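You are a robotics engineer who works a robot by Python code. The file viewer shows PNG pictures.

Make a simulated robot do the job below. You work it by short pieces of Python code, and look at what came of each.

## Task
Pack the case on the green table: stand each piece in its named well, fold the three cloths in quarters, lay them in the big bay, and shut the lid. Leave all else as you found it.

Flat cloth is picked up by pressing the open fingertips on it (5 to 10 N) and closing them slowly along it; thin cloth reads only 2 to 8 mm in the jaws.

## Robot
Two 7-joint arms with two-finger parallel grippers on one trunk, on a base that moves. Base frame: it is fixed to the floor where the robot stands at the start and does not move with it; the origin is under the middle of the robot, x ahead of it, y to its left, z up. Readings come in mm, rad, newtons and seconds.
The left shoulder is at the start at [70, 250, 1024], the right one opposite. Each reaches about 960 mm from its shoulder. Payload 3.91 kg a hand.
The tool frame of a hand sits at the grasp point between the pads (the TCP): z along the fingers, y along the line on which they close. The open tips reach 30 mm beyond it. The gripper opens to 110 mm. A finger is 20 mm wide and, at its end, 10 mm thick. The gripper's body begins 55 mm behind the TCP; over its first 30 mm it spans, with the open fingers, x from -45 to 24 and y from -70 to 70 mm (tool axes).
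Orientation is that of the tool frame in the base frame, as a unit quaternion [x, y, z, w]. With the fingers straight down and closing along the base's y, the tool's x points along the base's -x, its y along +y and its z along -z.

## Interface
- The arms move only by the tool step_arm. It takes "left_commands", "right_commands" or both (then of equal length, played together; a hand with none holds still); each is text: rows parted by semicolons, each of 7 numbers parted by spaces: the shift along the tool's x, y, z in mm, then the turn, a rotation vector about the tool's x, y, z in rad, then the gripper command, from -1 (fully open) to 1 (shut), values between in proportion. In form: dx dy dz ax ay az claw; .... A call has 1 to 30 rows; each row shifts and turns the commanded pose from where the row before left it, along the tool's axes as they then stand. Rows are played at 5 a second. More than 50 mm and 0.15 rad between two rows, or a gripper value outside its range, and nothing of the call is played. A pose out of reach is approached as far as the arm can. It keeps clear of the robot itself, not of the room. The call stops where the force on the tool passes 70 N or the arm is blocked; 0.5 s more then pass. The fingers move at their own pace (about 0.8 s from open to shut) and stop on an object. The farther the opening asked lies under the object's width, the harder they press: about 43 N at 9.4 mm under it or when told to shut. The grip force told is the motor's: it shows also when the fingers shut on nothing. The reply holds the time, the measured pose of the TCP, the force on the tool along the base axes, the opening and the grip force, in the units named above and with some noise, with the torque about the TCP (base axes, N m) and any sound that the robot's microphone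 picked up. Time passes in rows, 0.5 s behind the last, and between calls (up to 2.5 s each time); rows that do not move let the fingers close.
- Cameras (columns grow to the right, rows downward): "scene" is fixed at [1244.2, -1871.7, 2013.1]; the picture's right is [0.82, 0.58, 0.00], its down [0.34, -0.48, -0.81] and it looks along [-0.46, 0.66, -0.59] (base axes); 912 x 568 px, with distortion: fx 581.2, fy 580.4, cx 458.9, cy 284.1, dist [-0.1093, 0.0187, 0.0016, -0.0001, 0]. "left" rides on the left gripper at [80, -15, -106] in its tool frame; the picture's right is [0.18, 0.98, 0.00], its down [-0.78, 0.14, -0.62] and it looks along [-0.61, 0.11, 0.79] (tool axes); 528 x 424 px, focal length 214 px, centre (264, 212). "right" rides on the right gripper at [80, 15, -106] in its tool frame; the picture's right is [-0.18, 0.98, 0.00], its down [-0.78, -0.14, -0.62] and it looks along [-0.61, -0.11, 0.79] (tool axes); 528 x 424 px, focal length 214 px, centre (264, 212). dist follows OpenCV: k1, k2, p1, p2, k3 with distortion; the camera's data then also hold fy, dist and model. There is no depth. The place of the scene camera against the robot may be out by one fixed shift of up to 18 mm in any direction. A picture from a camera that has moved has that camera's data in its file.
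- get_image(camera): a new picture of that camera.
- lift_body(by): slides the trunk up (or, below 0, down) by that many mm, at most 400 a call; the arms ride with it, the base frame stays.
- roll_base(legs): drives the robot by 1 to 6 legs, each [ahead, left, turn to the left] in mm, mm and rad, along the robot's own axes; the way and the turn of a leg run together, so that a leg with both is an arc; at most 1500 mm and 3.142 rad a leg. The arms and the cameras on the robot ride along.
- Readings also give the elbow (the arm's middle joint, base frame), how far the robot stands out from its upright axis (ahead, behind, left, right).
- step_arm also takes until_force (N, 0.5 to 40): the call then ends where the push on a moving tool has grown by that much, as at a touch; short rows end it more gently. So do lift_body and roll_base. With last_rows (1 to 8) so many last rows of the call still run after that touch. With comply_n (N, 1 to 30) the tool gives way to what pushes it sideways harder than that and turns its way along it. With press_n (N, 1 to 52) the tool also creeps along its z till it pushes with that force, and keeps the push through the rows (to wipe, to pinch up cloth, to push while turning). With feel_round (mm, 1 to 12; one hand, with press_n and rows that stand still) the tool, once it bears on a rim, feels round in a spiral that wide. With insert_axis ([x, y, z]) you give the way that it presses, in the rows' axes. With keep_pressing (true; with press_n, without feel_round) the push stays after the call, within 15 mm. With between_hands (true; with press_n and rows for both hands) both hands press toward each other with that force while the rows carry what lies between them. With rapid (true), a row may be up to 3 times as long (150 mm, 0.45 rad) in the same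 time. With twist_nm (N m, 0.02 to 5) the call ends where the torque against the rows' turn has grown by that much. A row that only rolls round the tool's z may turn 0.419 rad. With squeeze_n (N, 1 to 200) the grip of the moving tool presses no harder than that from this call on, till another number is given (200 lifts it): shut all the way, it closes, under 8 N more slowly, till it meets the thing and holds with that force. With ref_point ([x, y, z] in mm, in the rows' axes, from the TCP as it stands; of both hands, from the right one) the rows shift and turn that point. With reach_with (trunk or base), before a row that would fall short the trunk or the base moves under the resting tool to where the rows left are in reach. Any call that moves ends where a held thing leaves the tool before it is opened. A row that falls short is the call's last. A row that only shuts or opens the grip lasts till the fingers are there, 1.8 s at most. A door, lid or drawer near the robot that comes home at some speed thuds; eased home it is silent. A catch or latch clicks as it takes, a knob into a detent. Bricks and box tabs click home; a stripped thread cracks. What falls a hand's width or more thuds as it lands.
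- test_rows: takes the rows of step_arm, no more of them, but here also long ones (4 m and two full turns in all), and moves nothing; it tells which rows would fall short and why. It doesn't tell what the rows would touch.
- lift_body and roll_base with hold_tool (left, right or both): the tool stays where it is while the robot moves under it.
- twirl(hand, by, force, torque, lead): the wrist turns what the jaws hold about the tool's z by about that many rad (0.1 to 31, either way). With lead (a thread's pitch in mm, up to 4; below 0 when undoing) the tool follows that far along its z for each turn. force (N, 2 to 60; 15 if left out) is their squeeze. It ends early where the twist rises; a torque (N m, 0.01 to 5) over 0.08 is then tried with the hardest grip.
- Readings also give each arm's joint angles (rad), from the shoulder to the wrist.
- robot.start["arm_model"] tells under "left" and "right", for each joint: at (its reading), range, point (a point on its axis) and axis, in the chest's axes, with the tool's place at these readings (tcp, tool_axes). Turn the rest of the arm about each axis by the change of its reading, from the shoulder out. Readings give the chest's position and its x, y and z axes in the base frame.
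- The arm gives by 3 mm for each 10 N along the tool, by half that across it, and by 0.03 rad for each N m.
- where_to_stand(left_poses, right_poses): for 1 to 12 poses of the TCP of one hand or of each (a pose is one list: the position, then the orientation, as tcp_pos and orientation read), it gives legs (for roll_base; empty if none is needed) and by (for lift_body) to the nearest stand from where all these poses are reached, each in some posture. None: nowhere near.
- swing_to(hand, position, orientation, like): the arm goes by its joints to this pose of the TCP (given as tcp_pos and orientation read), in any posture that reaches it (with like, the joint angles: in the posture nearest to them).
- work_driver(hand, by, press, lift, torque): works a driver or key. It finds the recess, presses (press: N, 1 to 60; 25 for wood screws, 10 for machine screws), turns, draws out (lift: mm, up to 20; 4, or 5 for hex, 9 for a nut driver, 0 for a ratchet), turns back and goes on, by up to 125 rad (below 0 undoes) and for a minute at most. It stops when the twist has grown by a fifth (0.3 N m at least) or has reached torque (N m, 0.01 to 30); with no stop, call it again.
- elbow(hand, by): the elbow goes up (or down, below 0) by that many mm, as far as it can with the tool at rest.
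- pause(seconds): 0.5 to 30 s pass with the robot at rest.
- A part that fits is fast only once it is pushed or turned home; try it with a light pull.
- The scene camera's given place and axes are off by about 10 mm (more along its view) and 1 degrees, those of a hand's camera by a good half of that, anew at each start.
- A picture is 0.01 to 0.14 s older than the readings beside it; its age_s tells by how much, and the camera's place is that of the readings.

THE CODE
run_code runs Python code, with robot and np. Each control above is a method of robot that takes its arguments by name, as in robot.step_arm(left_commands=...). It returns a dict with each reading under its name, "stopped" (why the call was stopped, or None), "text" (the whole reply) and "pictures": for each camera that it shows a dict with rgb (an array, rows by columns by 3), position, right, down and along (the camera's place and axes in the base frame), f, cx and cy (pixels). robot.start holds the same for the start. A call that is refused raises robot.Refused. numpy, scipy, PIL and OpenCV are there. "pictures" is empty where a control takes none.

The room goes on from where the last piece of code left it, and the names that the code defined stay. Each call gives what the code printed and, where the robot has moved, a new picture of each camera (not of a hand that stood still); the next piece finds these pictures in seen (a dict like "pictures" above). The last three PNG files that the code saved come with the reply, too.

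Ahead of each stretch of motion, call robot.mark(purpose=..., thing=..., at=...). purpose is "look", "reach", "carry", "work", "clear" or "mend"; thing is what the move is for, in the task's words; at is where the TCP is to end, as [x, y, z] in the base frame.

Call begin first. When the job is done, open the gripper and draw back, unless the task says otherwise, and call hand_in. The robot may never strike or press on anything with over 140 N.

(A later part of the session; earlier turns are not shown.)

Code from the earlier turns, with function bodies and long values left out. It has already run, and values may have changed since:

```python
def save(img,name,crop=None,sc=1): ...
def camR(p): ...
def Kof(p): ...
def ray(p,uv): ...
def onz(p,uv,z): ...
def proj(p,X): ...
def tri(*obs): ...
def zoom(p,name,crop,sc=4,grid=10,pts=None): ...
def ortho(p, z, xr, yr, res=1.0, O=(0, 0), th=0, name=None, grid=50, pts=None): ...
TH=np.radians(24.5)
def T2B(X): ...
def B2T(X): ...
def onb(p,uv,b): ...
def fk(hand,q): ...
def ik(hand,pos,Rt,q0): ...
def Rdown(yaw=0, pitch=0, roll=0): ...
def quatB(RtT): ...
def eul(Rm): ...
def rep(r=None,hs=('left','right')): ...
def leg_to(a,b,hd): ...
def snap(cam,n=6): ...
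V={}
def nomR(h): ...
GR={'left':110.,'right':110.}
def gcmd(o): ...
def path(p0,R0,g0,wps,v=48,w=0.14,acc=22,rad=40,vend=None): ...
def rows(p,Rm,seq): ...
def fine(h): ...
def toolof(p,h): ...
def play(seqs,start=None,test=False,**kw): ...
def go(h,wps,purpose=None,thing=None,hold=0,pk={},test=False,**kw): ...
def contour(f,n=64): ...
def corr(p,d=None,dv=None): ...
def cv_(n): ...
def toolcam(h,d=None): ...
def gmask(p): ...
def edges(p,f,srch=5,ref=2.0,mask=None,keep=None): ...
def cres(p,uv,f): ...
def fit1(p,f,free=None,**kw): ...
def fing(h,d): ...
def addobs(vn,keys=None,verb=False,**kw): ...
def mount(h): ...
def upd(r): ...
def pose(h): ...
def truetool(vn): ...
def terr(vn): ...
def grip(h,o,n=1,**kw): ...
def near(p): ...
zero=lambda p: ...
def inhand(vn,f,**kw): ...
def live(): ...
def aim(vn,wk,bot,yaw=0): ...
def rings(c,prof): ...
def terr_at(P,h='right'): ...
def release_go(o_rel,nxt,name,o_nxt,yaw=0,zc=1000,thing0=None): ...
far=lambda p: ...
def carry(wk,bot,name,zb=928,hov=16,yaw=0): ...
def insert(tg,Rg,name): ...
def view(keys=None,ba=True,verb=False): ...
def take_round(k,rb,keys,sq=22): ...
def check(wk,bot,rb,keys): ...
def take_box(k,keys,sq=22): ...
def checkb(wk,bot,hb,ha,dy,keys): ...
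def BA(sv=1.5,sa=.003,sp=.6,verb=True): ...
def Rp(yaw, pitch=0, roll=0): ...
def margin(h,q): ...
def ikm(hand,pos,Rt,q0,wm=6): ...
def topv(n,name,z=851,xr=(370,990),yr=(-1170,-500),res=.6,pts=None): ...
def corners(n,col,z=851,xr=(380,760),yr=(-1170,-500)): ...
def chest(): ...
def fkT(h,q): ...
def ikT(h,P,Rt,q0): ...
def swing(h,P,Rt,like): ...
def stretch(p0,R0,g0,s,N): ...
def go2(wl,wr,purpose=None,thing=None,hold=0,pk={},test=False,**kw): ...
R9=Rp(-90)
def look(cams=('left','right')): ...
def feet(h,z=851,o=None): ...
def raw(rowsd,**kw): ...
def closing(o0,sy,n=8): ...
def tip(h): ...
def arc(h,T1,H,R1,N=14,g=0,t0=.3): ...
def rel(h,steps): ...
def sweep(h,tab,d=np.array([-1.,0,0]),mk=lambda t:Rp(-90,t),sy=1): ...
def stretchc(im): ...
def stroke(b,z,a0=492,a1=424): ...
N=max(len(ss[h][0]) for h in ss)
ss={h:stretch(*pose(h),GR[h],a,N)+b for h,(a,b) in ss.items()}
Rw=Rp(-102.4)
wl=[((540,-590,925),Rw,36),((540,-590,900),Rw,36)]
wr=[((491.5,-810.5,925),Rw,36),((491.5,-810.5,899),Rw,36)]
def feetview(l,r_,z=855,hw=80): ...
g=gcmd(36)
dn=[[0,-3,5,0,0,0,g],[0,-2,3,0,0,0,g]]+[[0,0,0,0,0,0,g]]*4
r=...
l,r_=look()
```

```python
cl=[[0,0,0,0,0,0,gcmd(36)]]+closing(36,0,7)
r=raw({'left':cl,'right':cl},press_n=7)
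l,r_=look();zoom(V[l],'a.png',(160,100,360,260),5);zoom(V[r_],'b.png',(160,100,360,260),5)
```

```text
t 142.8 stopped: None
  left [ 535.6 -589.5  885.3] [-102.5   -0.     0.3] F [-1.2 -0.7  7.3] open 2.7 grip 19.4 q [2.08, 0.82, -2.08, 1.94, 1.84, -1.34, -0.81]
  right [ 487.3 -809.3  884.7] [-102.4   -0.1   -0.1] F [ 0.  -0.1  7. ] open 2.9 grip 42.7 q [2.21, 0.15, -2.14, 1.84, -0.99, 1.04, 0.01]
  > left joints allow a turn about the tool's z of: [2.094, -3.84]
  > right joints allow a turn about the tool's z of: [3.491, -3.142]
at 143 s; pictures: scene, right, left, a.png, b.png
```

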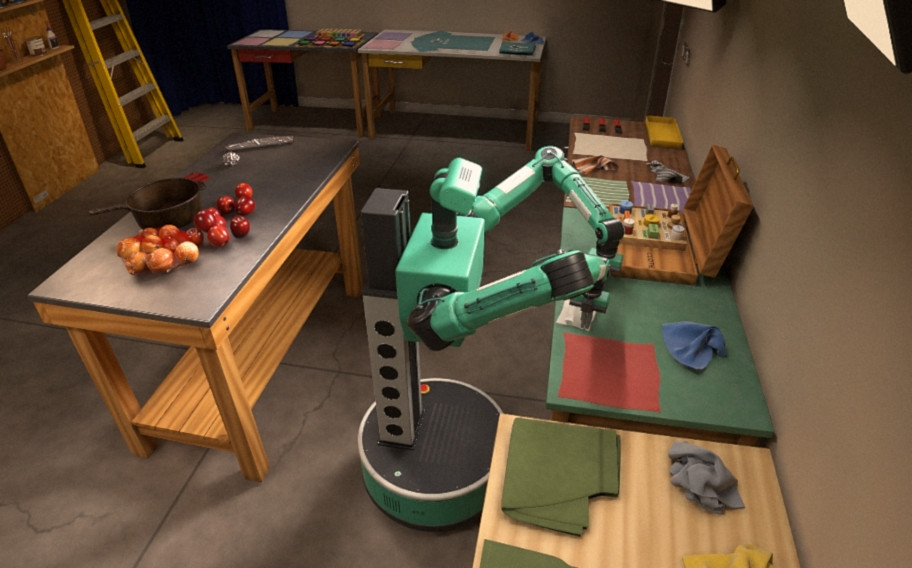

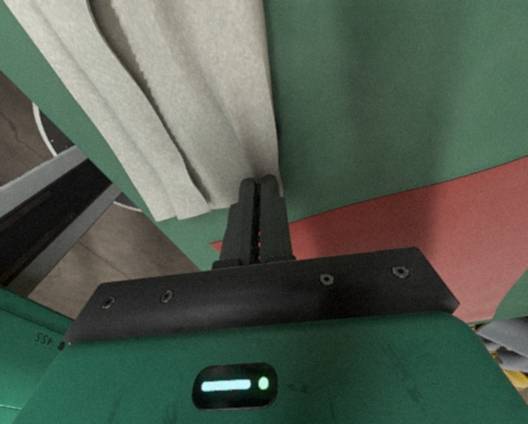

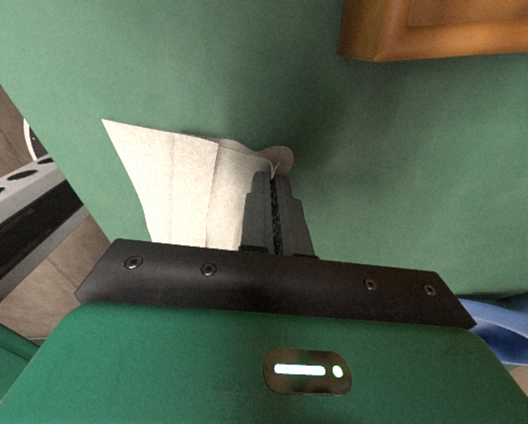

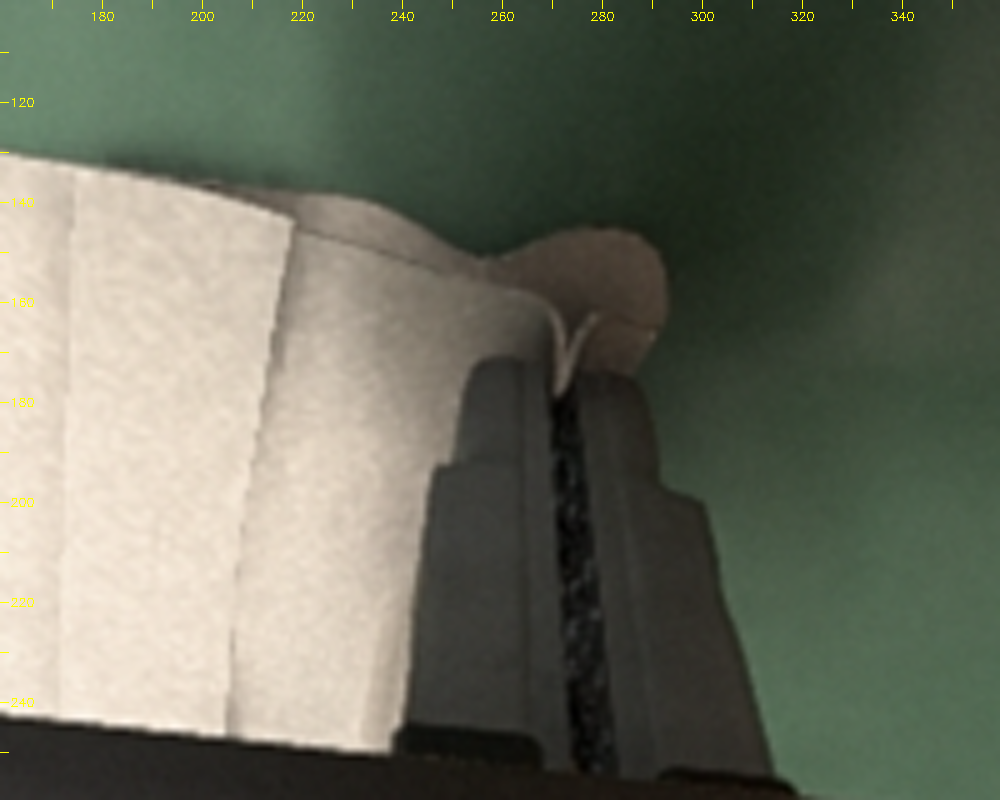

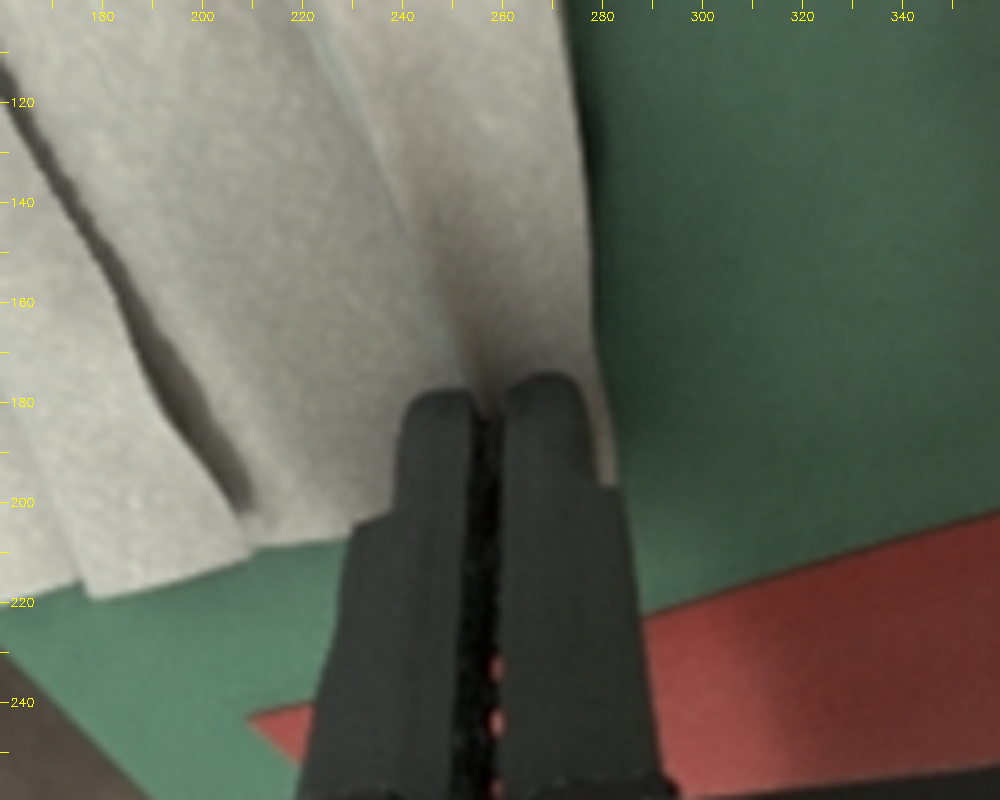

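```python
pl,pr=pose('left')[0],pose('right')[0];sep=np.linalg.norm((pl-pr)[:2]);print(sep)
bm=-693
wl=[(pl+[-12,0,60],None,0),((470,bm+sep/2,1042),R9,0)];wr=[(pr+[-4,0,60],None,0),((470,bm-sep/2,1042),R9,0)]
r=go2(wl,wr,'mend','white cloth',pk=dict(v=26,acc=12))
l,r_,s=look(('left','right','scene'));zoom(V[s],'c.png',(530,240,680,360),7)
```

```text
224.97695738970364
t 145.2 stopped: None
  left [ 470.8 -580.3 1040. ] [-90.1  -0.1  -0.3] F [-0.7 -0.4  0.1] open 2.7 grip 18.5 q [2.36, 0.89, -1.96, 1.99, 2.1, -1.61, -0.58]
  right [ 469.3 -805.6 1039.7] [-90.   -0.    0.1] F [-0.5 -0.1 -0.2] open 2.9 grip 42.8 q [2.36, 0.23, -1.93, 1.75, -0.83, 1.35, -0.26]
  > left joints allow a turn about the tool's z of: [2.443, -3.84]
  > right joints allow a turn about the tool's z of: [3.84, -2.967]
at 146 s; pictures: scene, right, left, c.png
```

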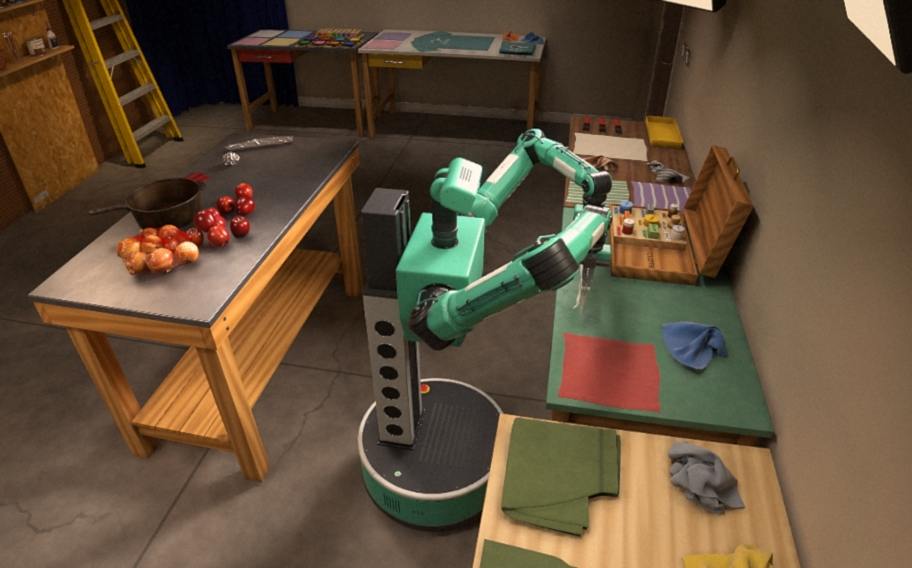

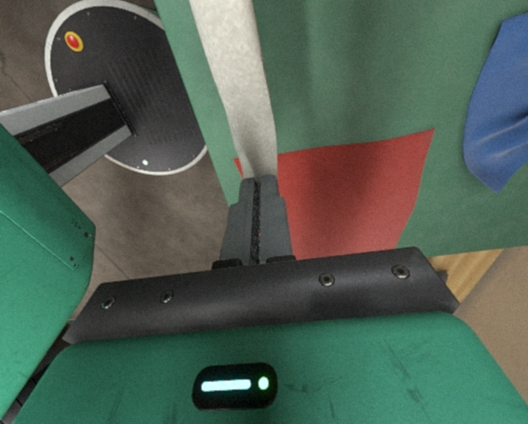

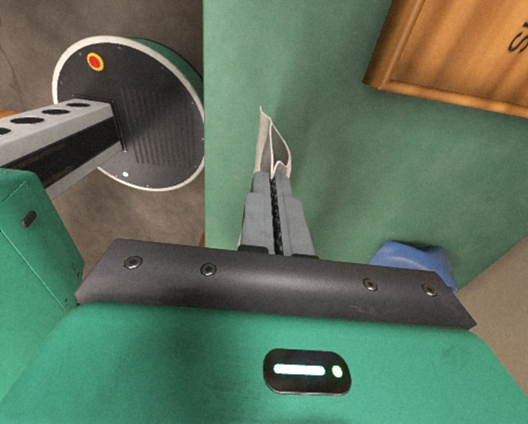

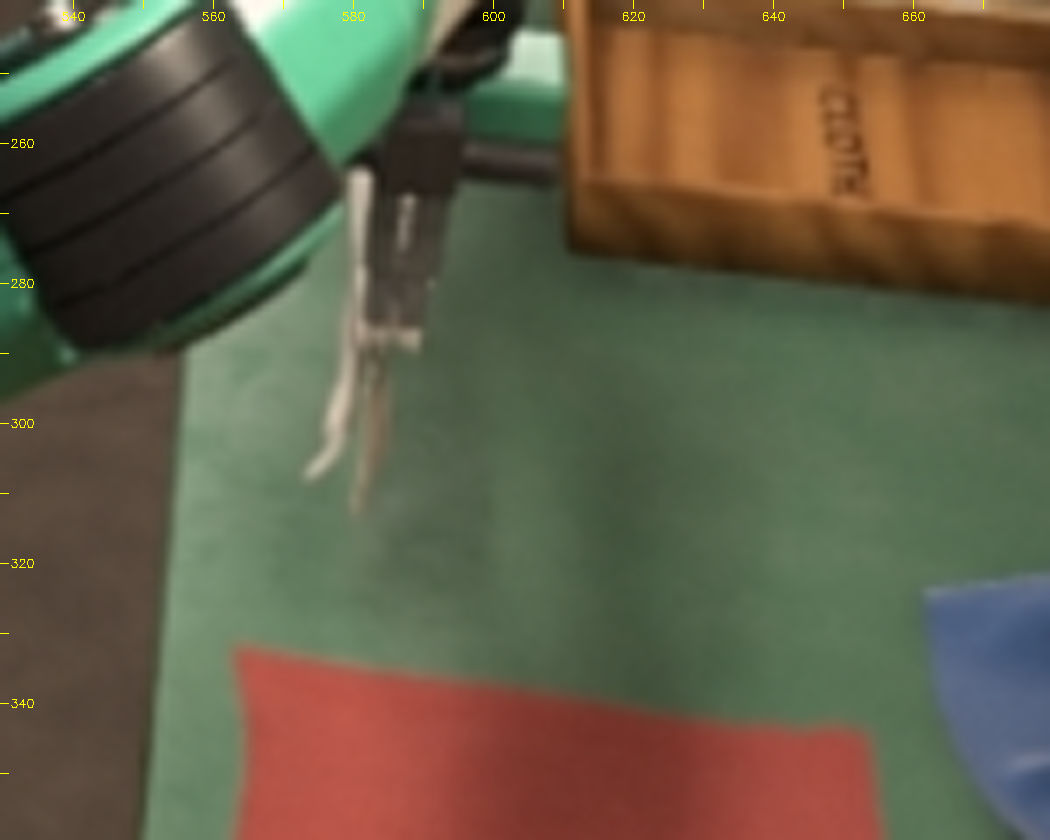

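```python
l,r_,s=look(('left','right','scene'));zoom(V[s],'c.png',(560,250,610,325),14);zoom(V[l],'a.png',(230,90,320,200),9);zoom(V[r_],'b.png',(170,0,320,210),5)
for uv in [(573.3,308),(581,313.5),(577.5,303)]: print(uv,onb(cv_(s),uv,-828))
print(tip('right'))
```

```text
(573.3, 308) [ 443.2 -828.   928.4]
(581, 313.5) [ 468.4 -828.   911.1]
(577.5, 303) [ 453.2 -828.   948.9]
[ 469.5 -805.6 1009.8]
at 146 s; pictures: c.png, a.png, b.png
```

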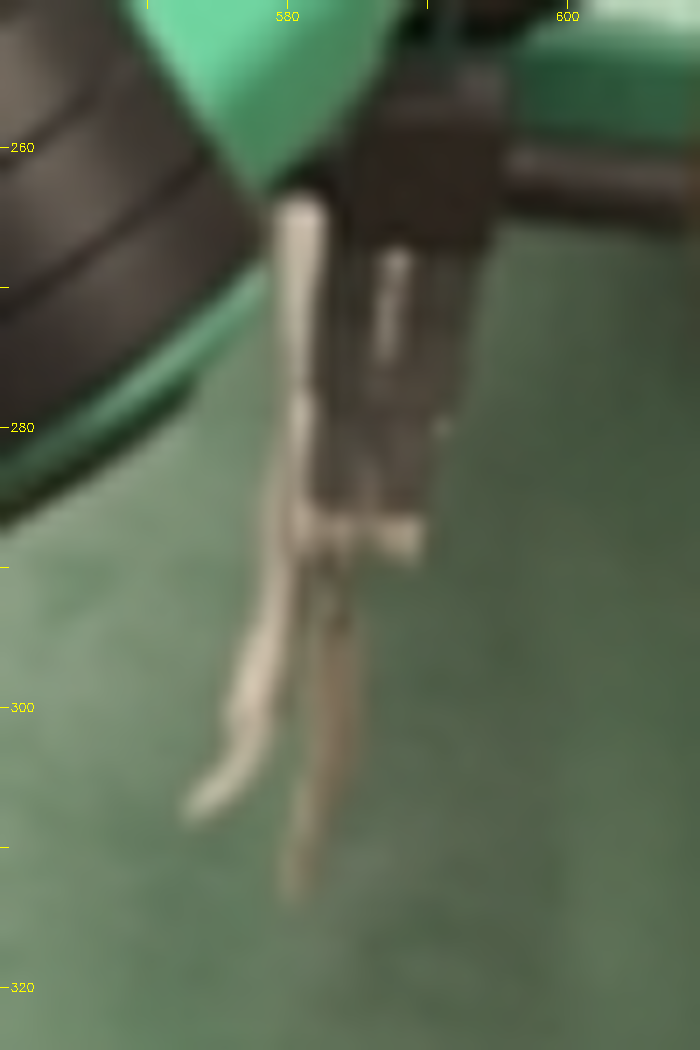

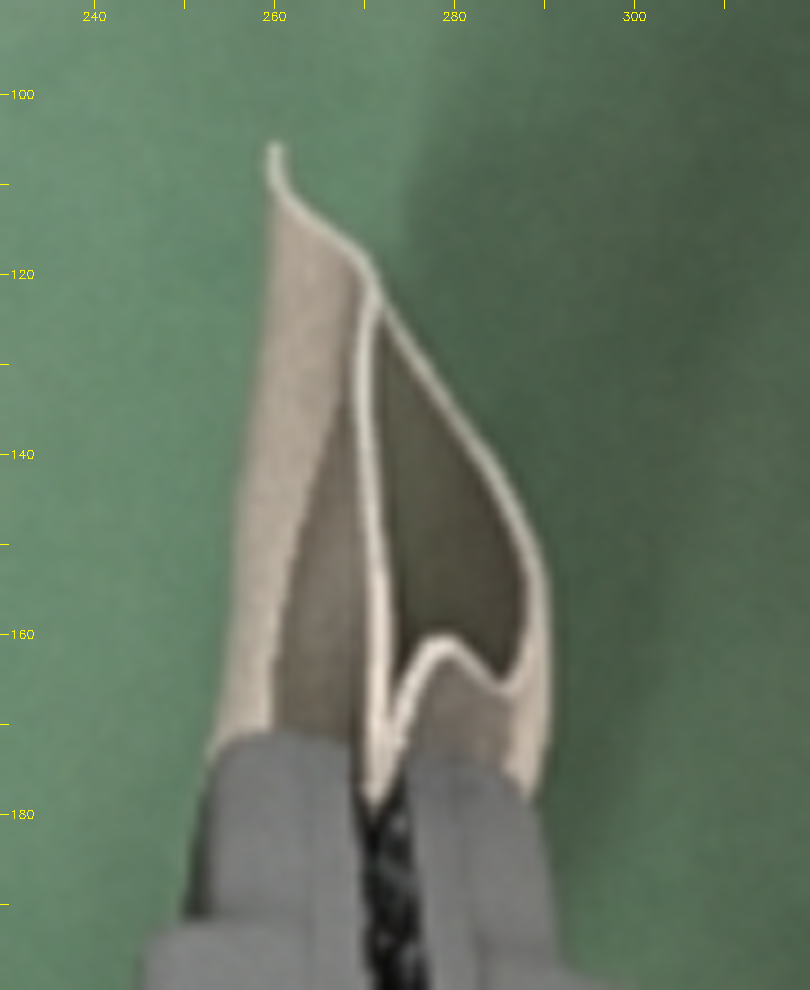

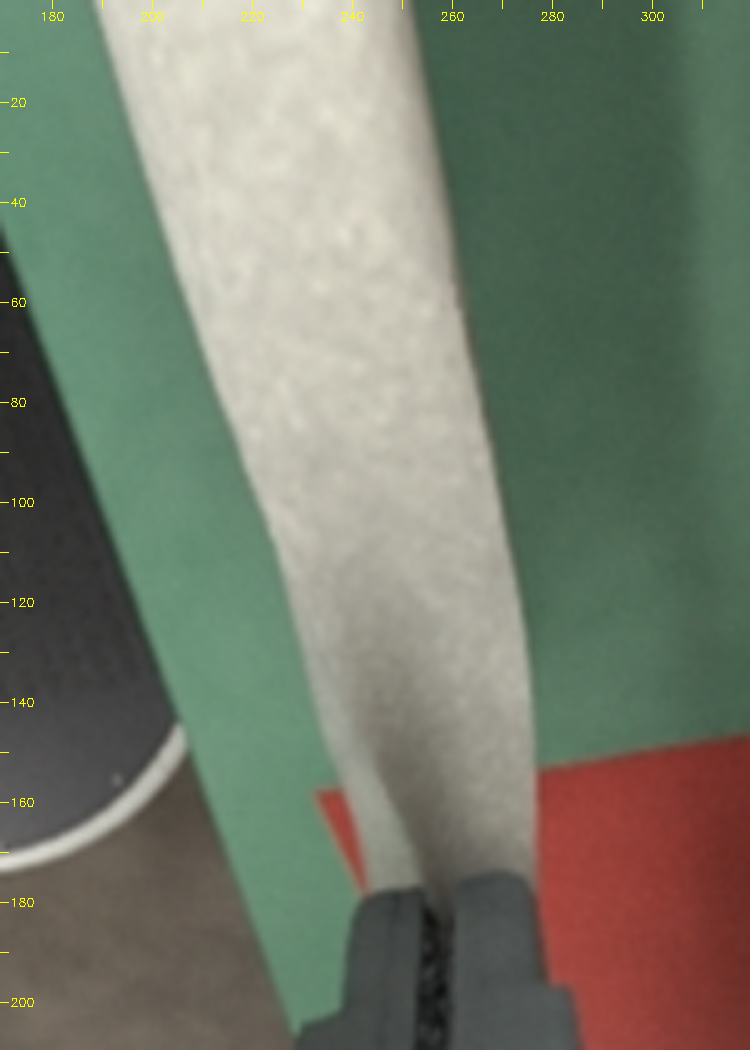

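```python
def tw(T,Rm,g): return (np.array(T,float)-Rm[:,2]*30,Rm,g)
def layw(b): return [tw((488,b,958),R9,0),tw((555,b,895),Rp(-90,-6),0),tw((600,b,871),Rp(-90,-14),0),tw((622,b,868),Rp(-90,-18),0)]
wl,wr=layw(bm+sep/2),layw(bm-sep/2)
go2(wl,wr,test=True,pk=dict(v=22,acc=10,rad=30))
r=go2(wl,wr,'mend','white cloth',pk=dict(v=22,acc=10,rad=30))
l,r_,s=look(('left','right','scene'));zoom(V[l],'a.png',(60,60,400,260),3.5)
```

```text
every row is in reach
t 149.2 stopped: None
  left [ 630.6 -580.5  896.9] [-89.8  -0.2 -18. ] F [-1.1 -1.   0. ] open 2.7 grip 18.4 q [1.96, 0.58, -2.07, 1.37, 2.13, -1.62, -0.93]
  right [ 630.2 -805.8  896. ] [-90.    0.3 -17.9] F [-0.5 -0.1 -0.6] open 2.7 grip 42.9 q [1.92, 0.06, -2.04, 1.12, -0.81, 1.54, -0.67]
  > left joints allow a turn about the tool's z of: [2.094, -4.014]
  > right joints allow a turn about the tool's z of: [3.84, -2.443]
at 149 s; pictures: scene, right, left, a.png
```

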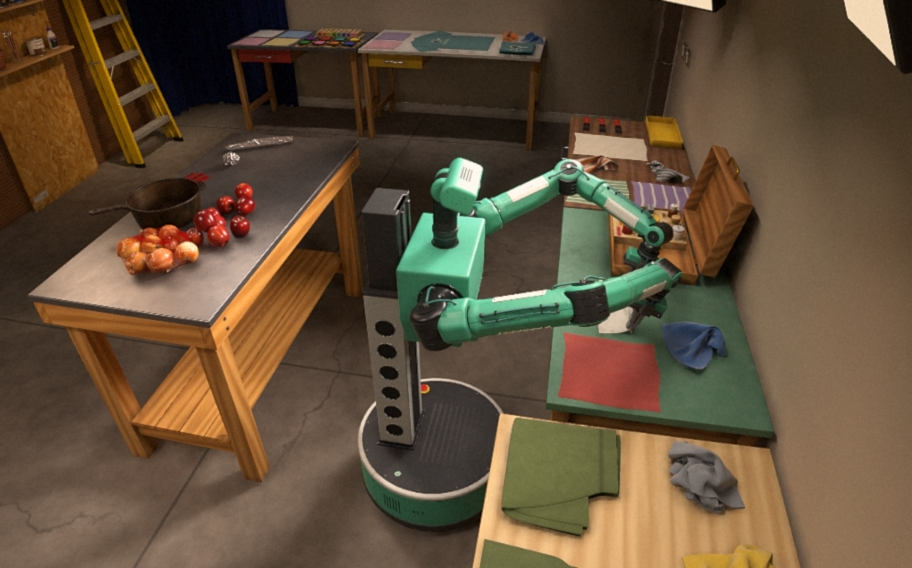

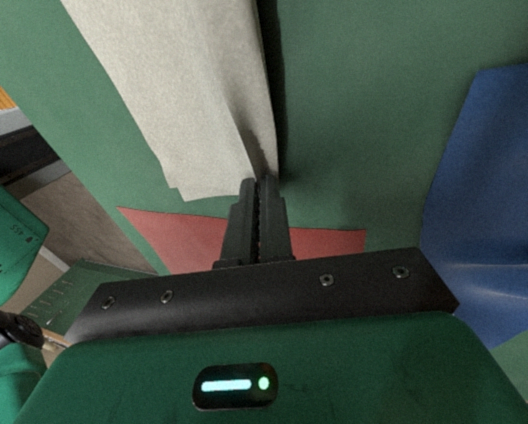

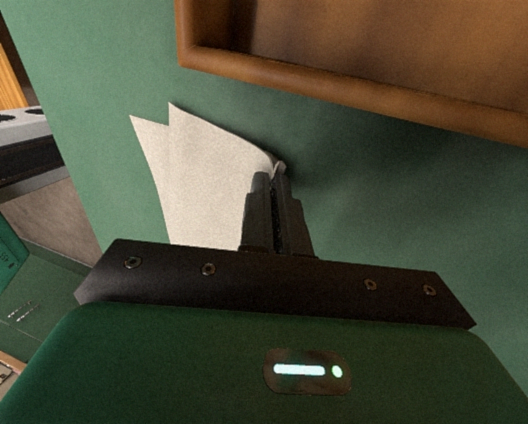

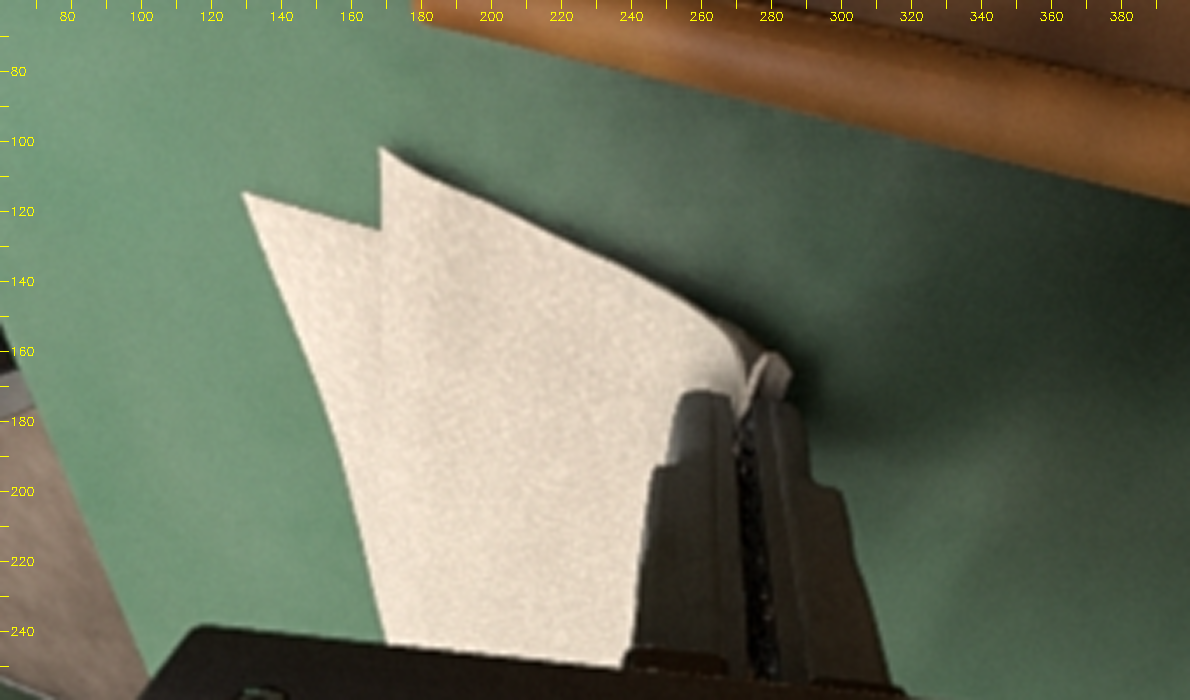

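```python
def offw(h):
    T=tip(h);Rm=pose(h)[1]
    return [tw(T+[1,0,4],Rm,18),tw(T+[6,0,30],Rp(-90,-14),24),tw((540,T[1],905),R9,24)]
robot.mark(purpose='mend',thing='white cloth',at=[float(x) for x in T2B([540,-805,935])])
ss={}
for h in ('left','right'):
    w=offw(h);ss[h]=[w[0],w[0]]+path(*w[0],w[1:],v=35,acc=16,rad=20)
r=play(ss);rep(r)
l,r_,s=look(('left','right','scene'))
ortho(cv_(l),855,(450,680),(-860,-520),.3,th=TH,name='a.png',grid=20)
ortho(cv_(r_),855,(450,680),(-860,-520),.3,th=TH,name='b.png',grid=20)
```

```text
t 151.1 stopped: None
  left [ 540.4 -580.1  934.9] [-90.2   0.1   0.1] F [-0.9 -0.  -0.2] open 24.5 grip 0.1 q [2.17, 0.83, -2.06, 1.9, 1.93, -1.42, -0.65]
  right [ 540.5 -806.8  934.8] [-90.1  -0.2  -0.2] F [-0.6 -0.9  0.2] open 24.7 grip 0.1 q [2.18, 0.18, -2.06, 1.66, -0.96, 1.22, -0.34]
  > left joints allow a turn about the tool's z of: [2.269, -3.84]
  > right joints allow a turn about the tool's z of: [3.84, -2.793]
at 151 s; pictures: scene, right, left, a.png, b.png
```

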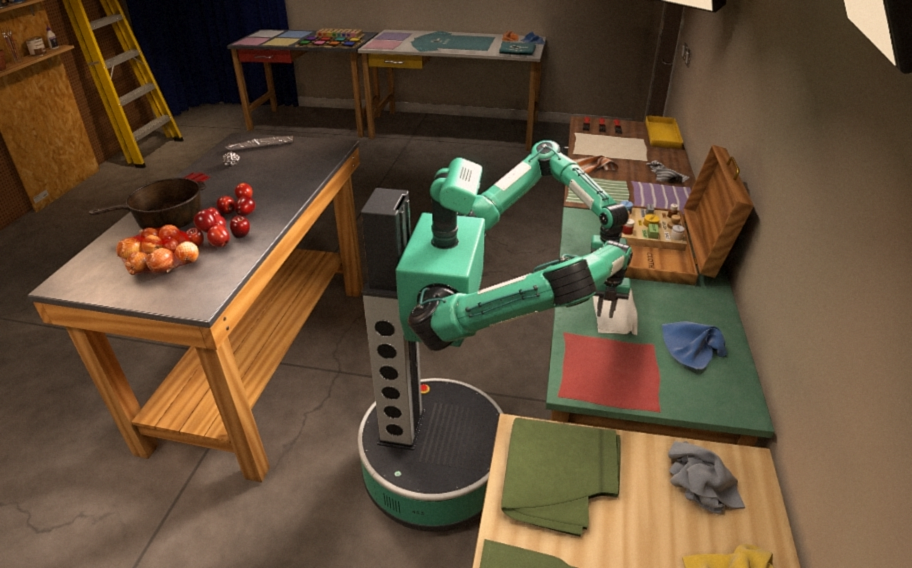

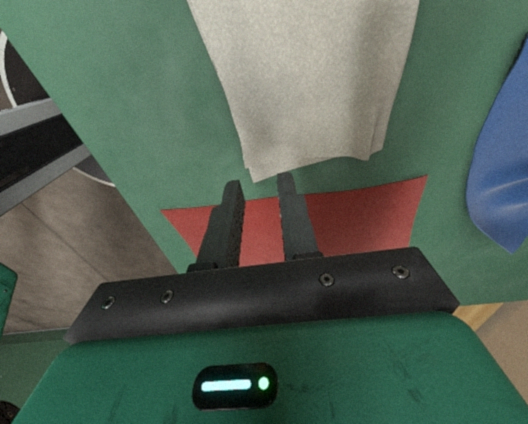

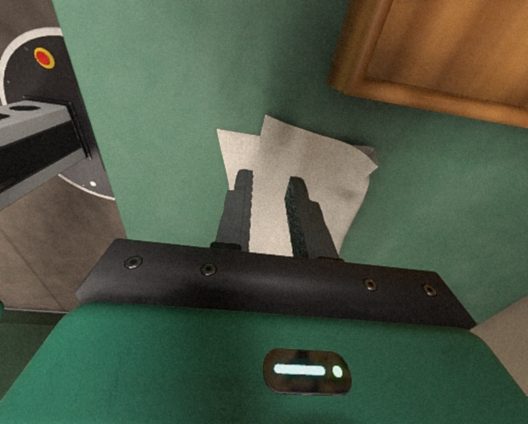

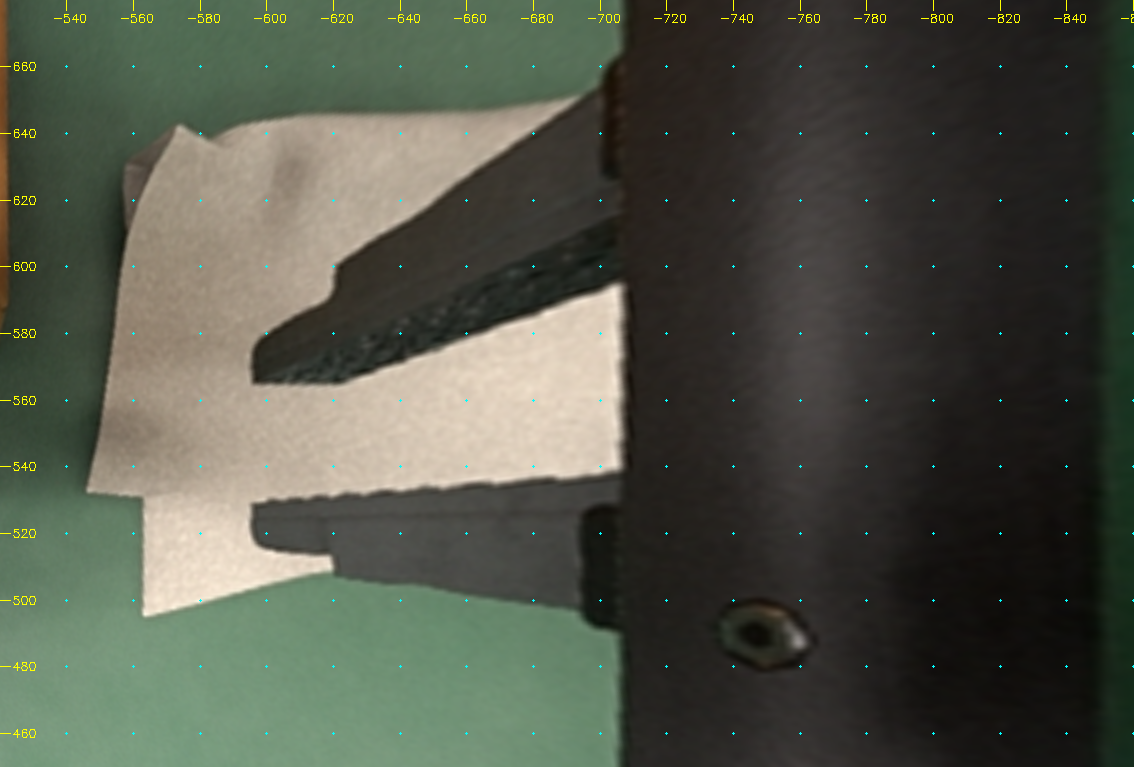

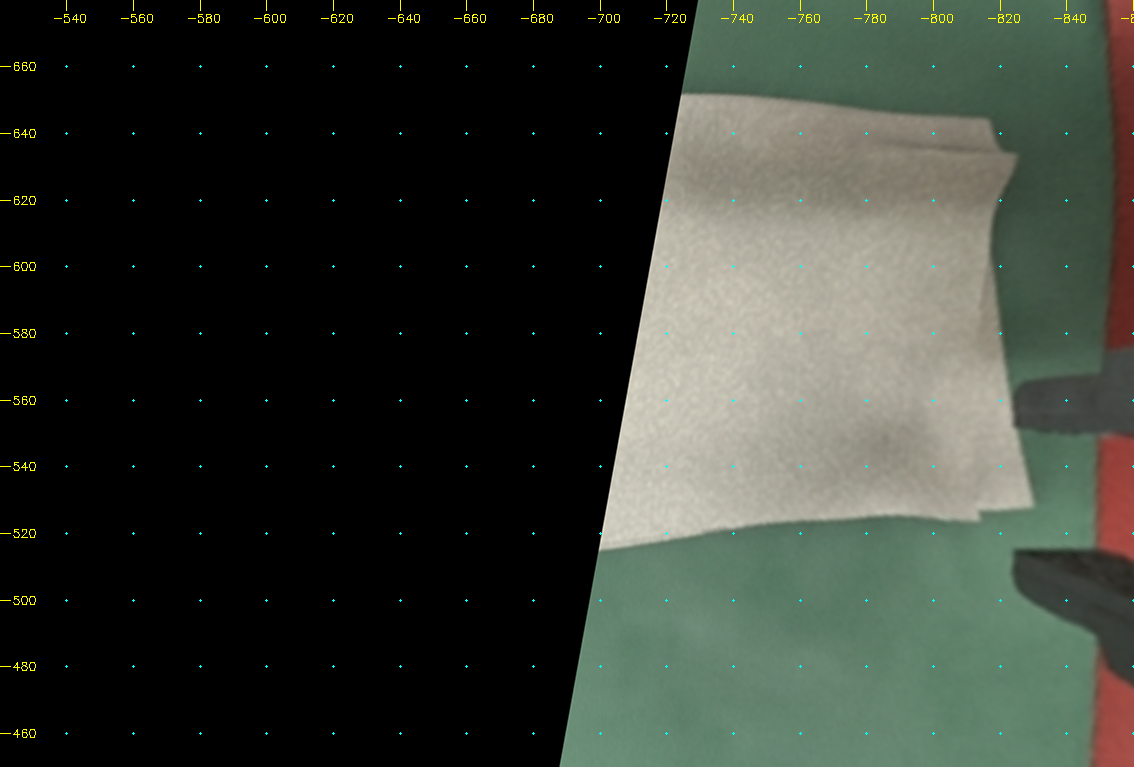

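```python
r=go('left',[((547,-578,915),R9,0),((547,-578,893),R9,0)],'mend','white cloth',pk=dict(v=20,acc=12,rad=10))
p,Rm=pose('left');d=Rm.T@np.array([-20,-8,0.])/5
rw=[[0,0,3,0,0,0,1]]+[[0,0,0,0,0,0,1]]*3+[[d[0],d[1],0,0,0,0,1]]*5+[[0,0,0,0,0,0,1]]
r=raw({'left':rw},press_n=3.5)
l,r_=look()
ortho(cv_(l),855,(450,680),(-860,-520),.3,th=TH,name='a.png',grid=20)
ortho(cv_(r_),855,(450,680),(-860,-520),.3,th=TH,name='b.png',grid=20)
```

```text
t 152.4 stopped: None
  left [ 546.9 -577.2  892.5] [-90.2   0.2  -0.1] F [-0.9  0.1  0.1] open 0.0 grip 33.5 q [2.1, 0.82, -2.1, 1.9, 1.87, -1.35, -0.65]
  > left joints allow a turn about the tool's z of: [2.269, -3.665]
t 154.7 stopped: None
  left [ 527.1 -585.7  885.2] [-90.2   0.1  -0. ] F [ 0.  -0.1  3.4] open 0.0 grip 33.6 q [2.1, 0.84, -2.1, 1.97, 1.85, -1.33, -0.59]
  > left joints allow a turn about the tool's z of: [2.443, -3.665]
at 155 s; pictures: scene, left, a.png, b.png
```

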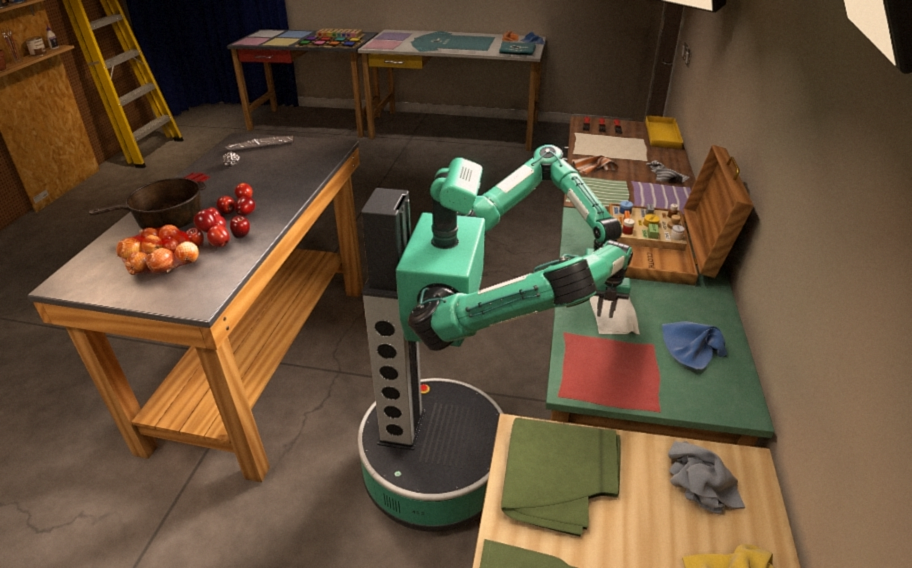

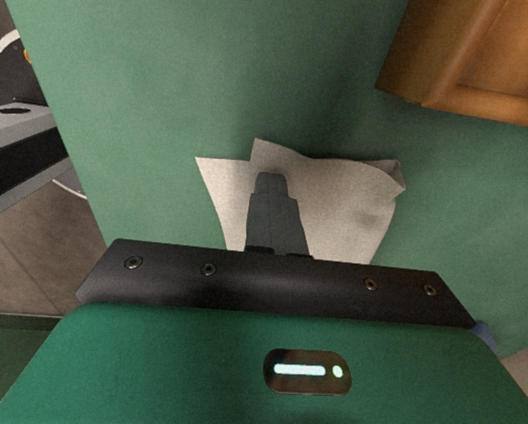

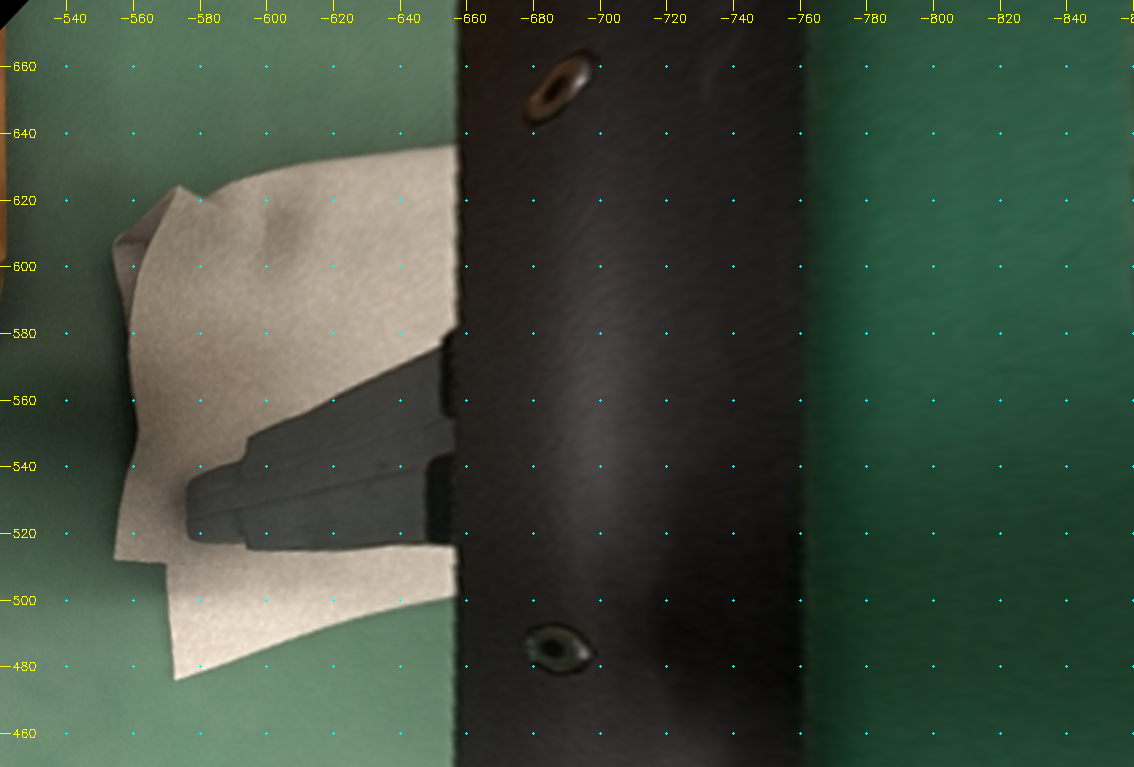

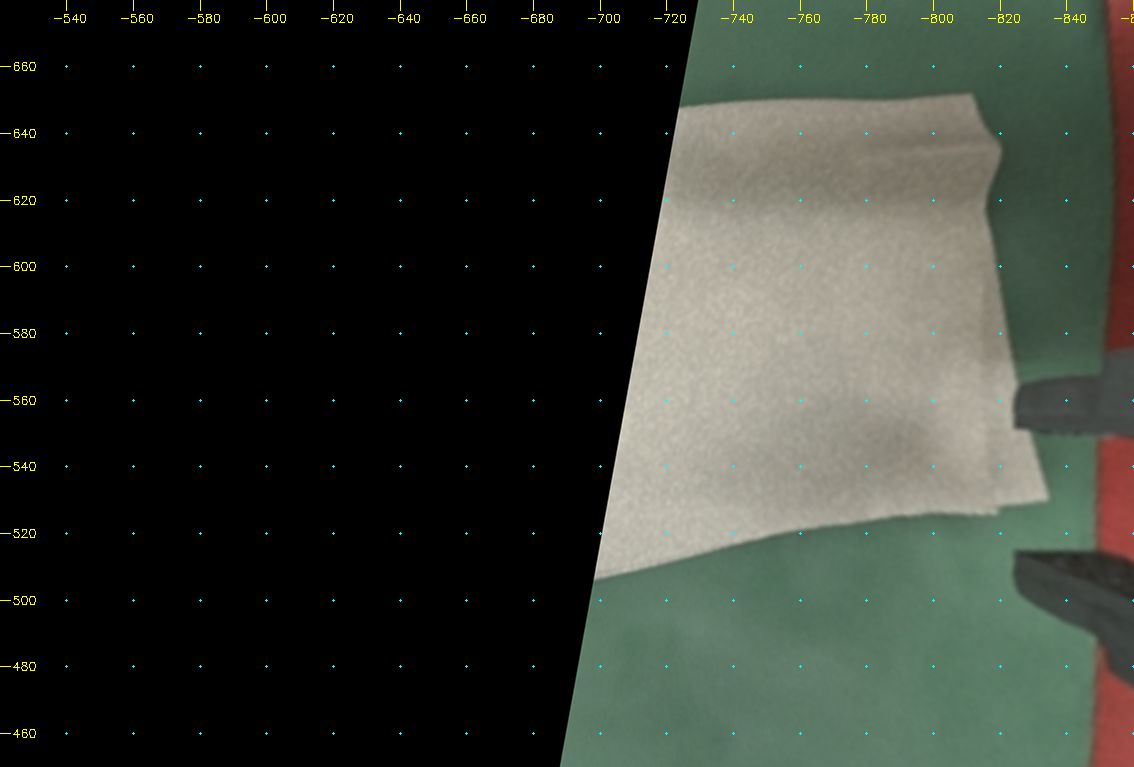

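```python
pl,pr=pose('left')[0],pose('right')[0]
wl=[(pl+[0,0,50],R9,10),((562,-876,945),R9,40),((562,-876,897),R9,40)];wr=[((559,-1105,945),R9,40),((559,-1105,897),R9,40)]
go2(wl,wr,test=True)
r=go2(wl,wr,'reach','red cloth',pk=dict(rad=25))
l,r_,s=look(('left','right','scene'))
ortho(cv_(l),852,(400,720),(-1000,-780),.3,th=TH,name='a.png',grid=20,pts=feet('left',852))
ortho(cv_(r_),852,(400,720),(-1160,-940),.3,th=TH,name='b.png',grid=20,pts=feet('right',852))
ortho(cv_(s),853,(390,720),(-1160,-520),.55,th=TH,name='c.png',grid=20)
```

```text
every row is in reach
t 158.1 stopped: None
  left [ 562.4 -875.   895.5] [-89.8  -0.4  -0.1] F [-0.9  0.1  0.2] open 39.0 grip 0.1 q [2.0, 0.14, -1.95, 1.56, 2.01, -1.29, -0.31]
  right [  558.5 -1104.1   897.4] [-90.   -0.2  -0. ] F [-0.2 -0.1  0.1] open 40.7 grip 0.1 q [2.14, 0.87, -2.13, 1.89, -1.26, 1.36, -0.67]
  > left joints allow a turn about the tool's z of: [2.618, -3.84]
  > right joints allow a turn about the tool's z of: [3.665, -2.269]
at 158 s; pictures: scene, right, left, a.png, b.png, c.png
```

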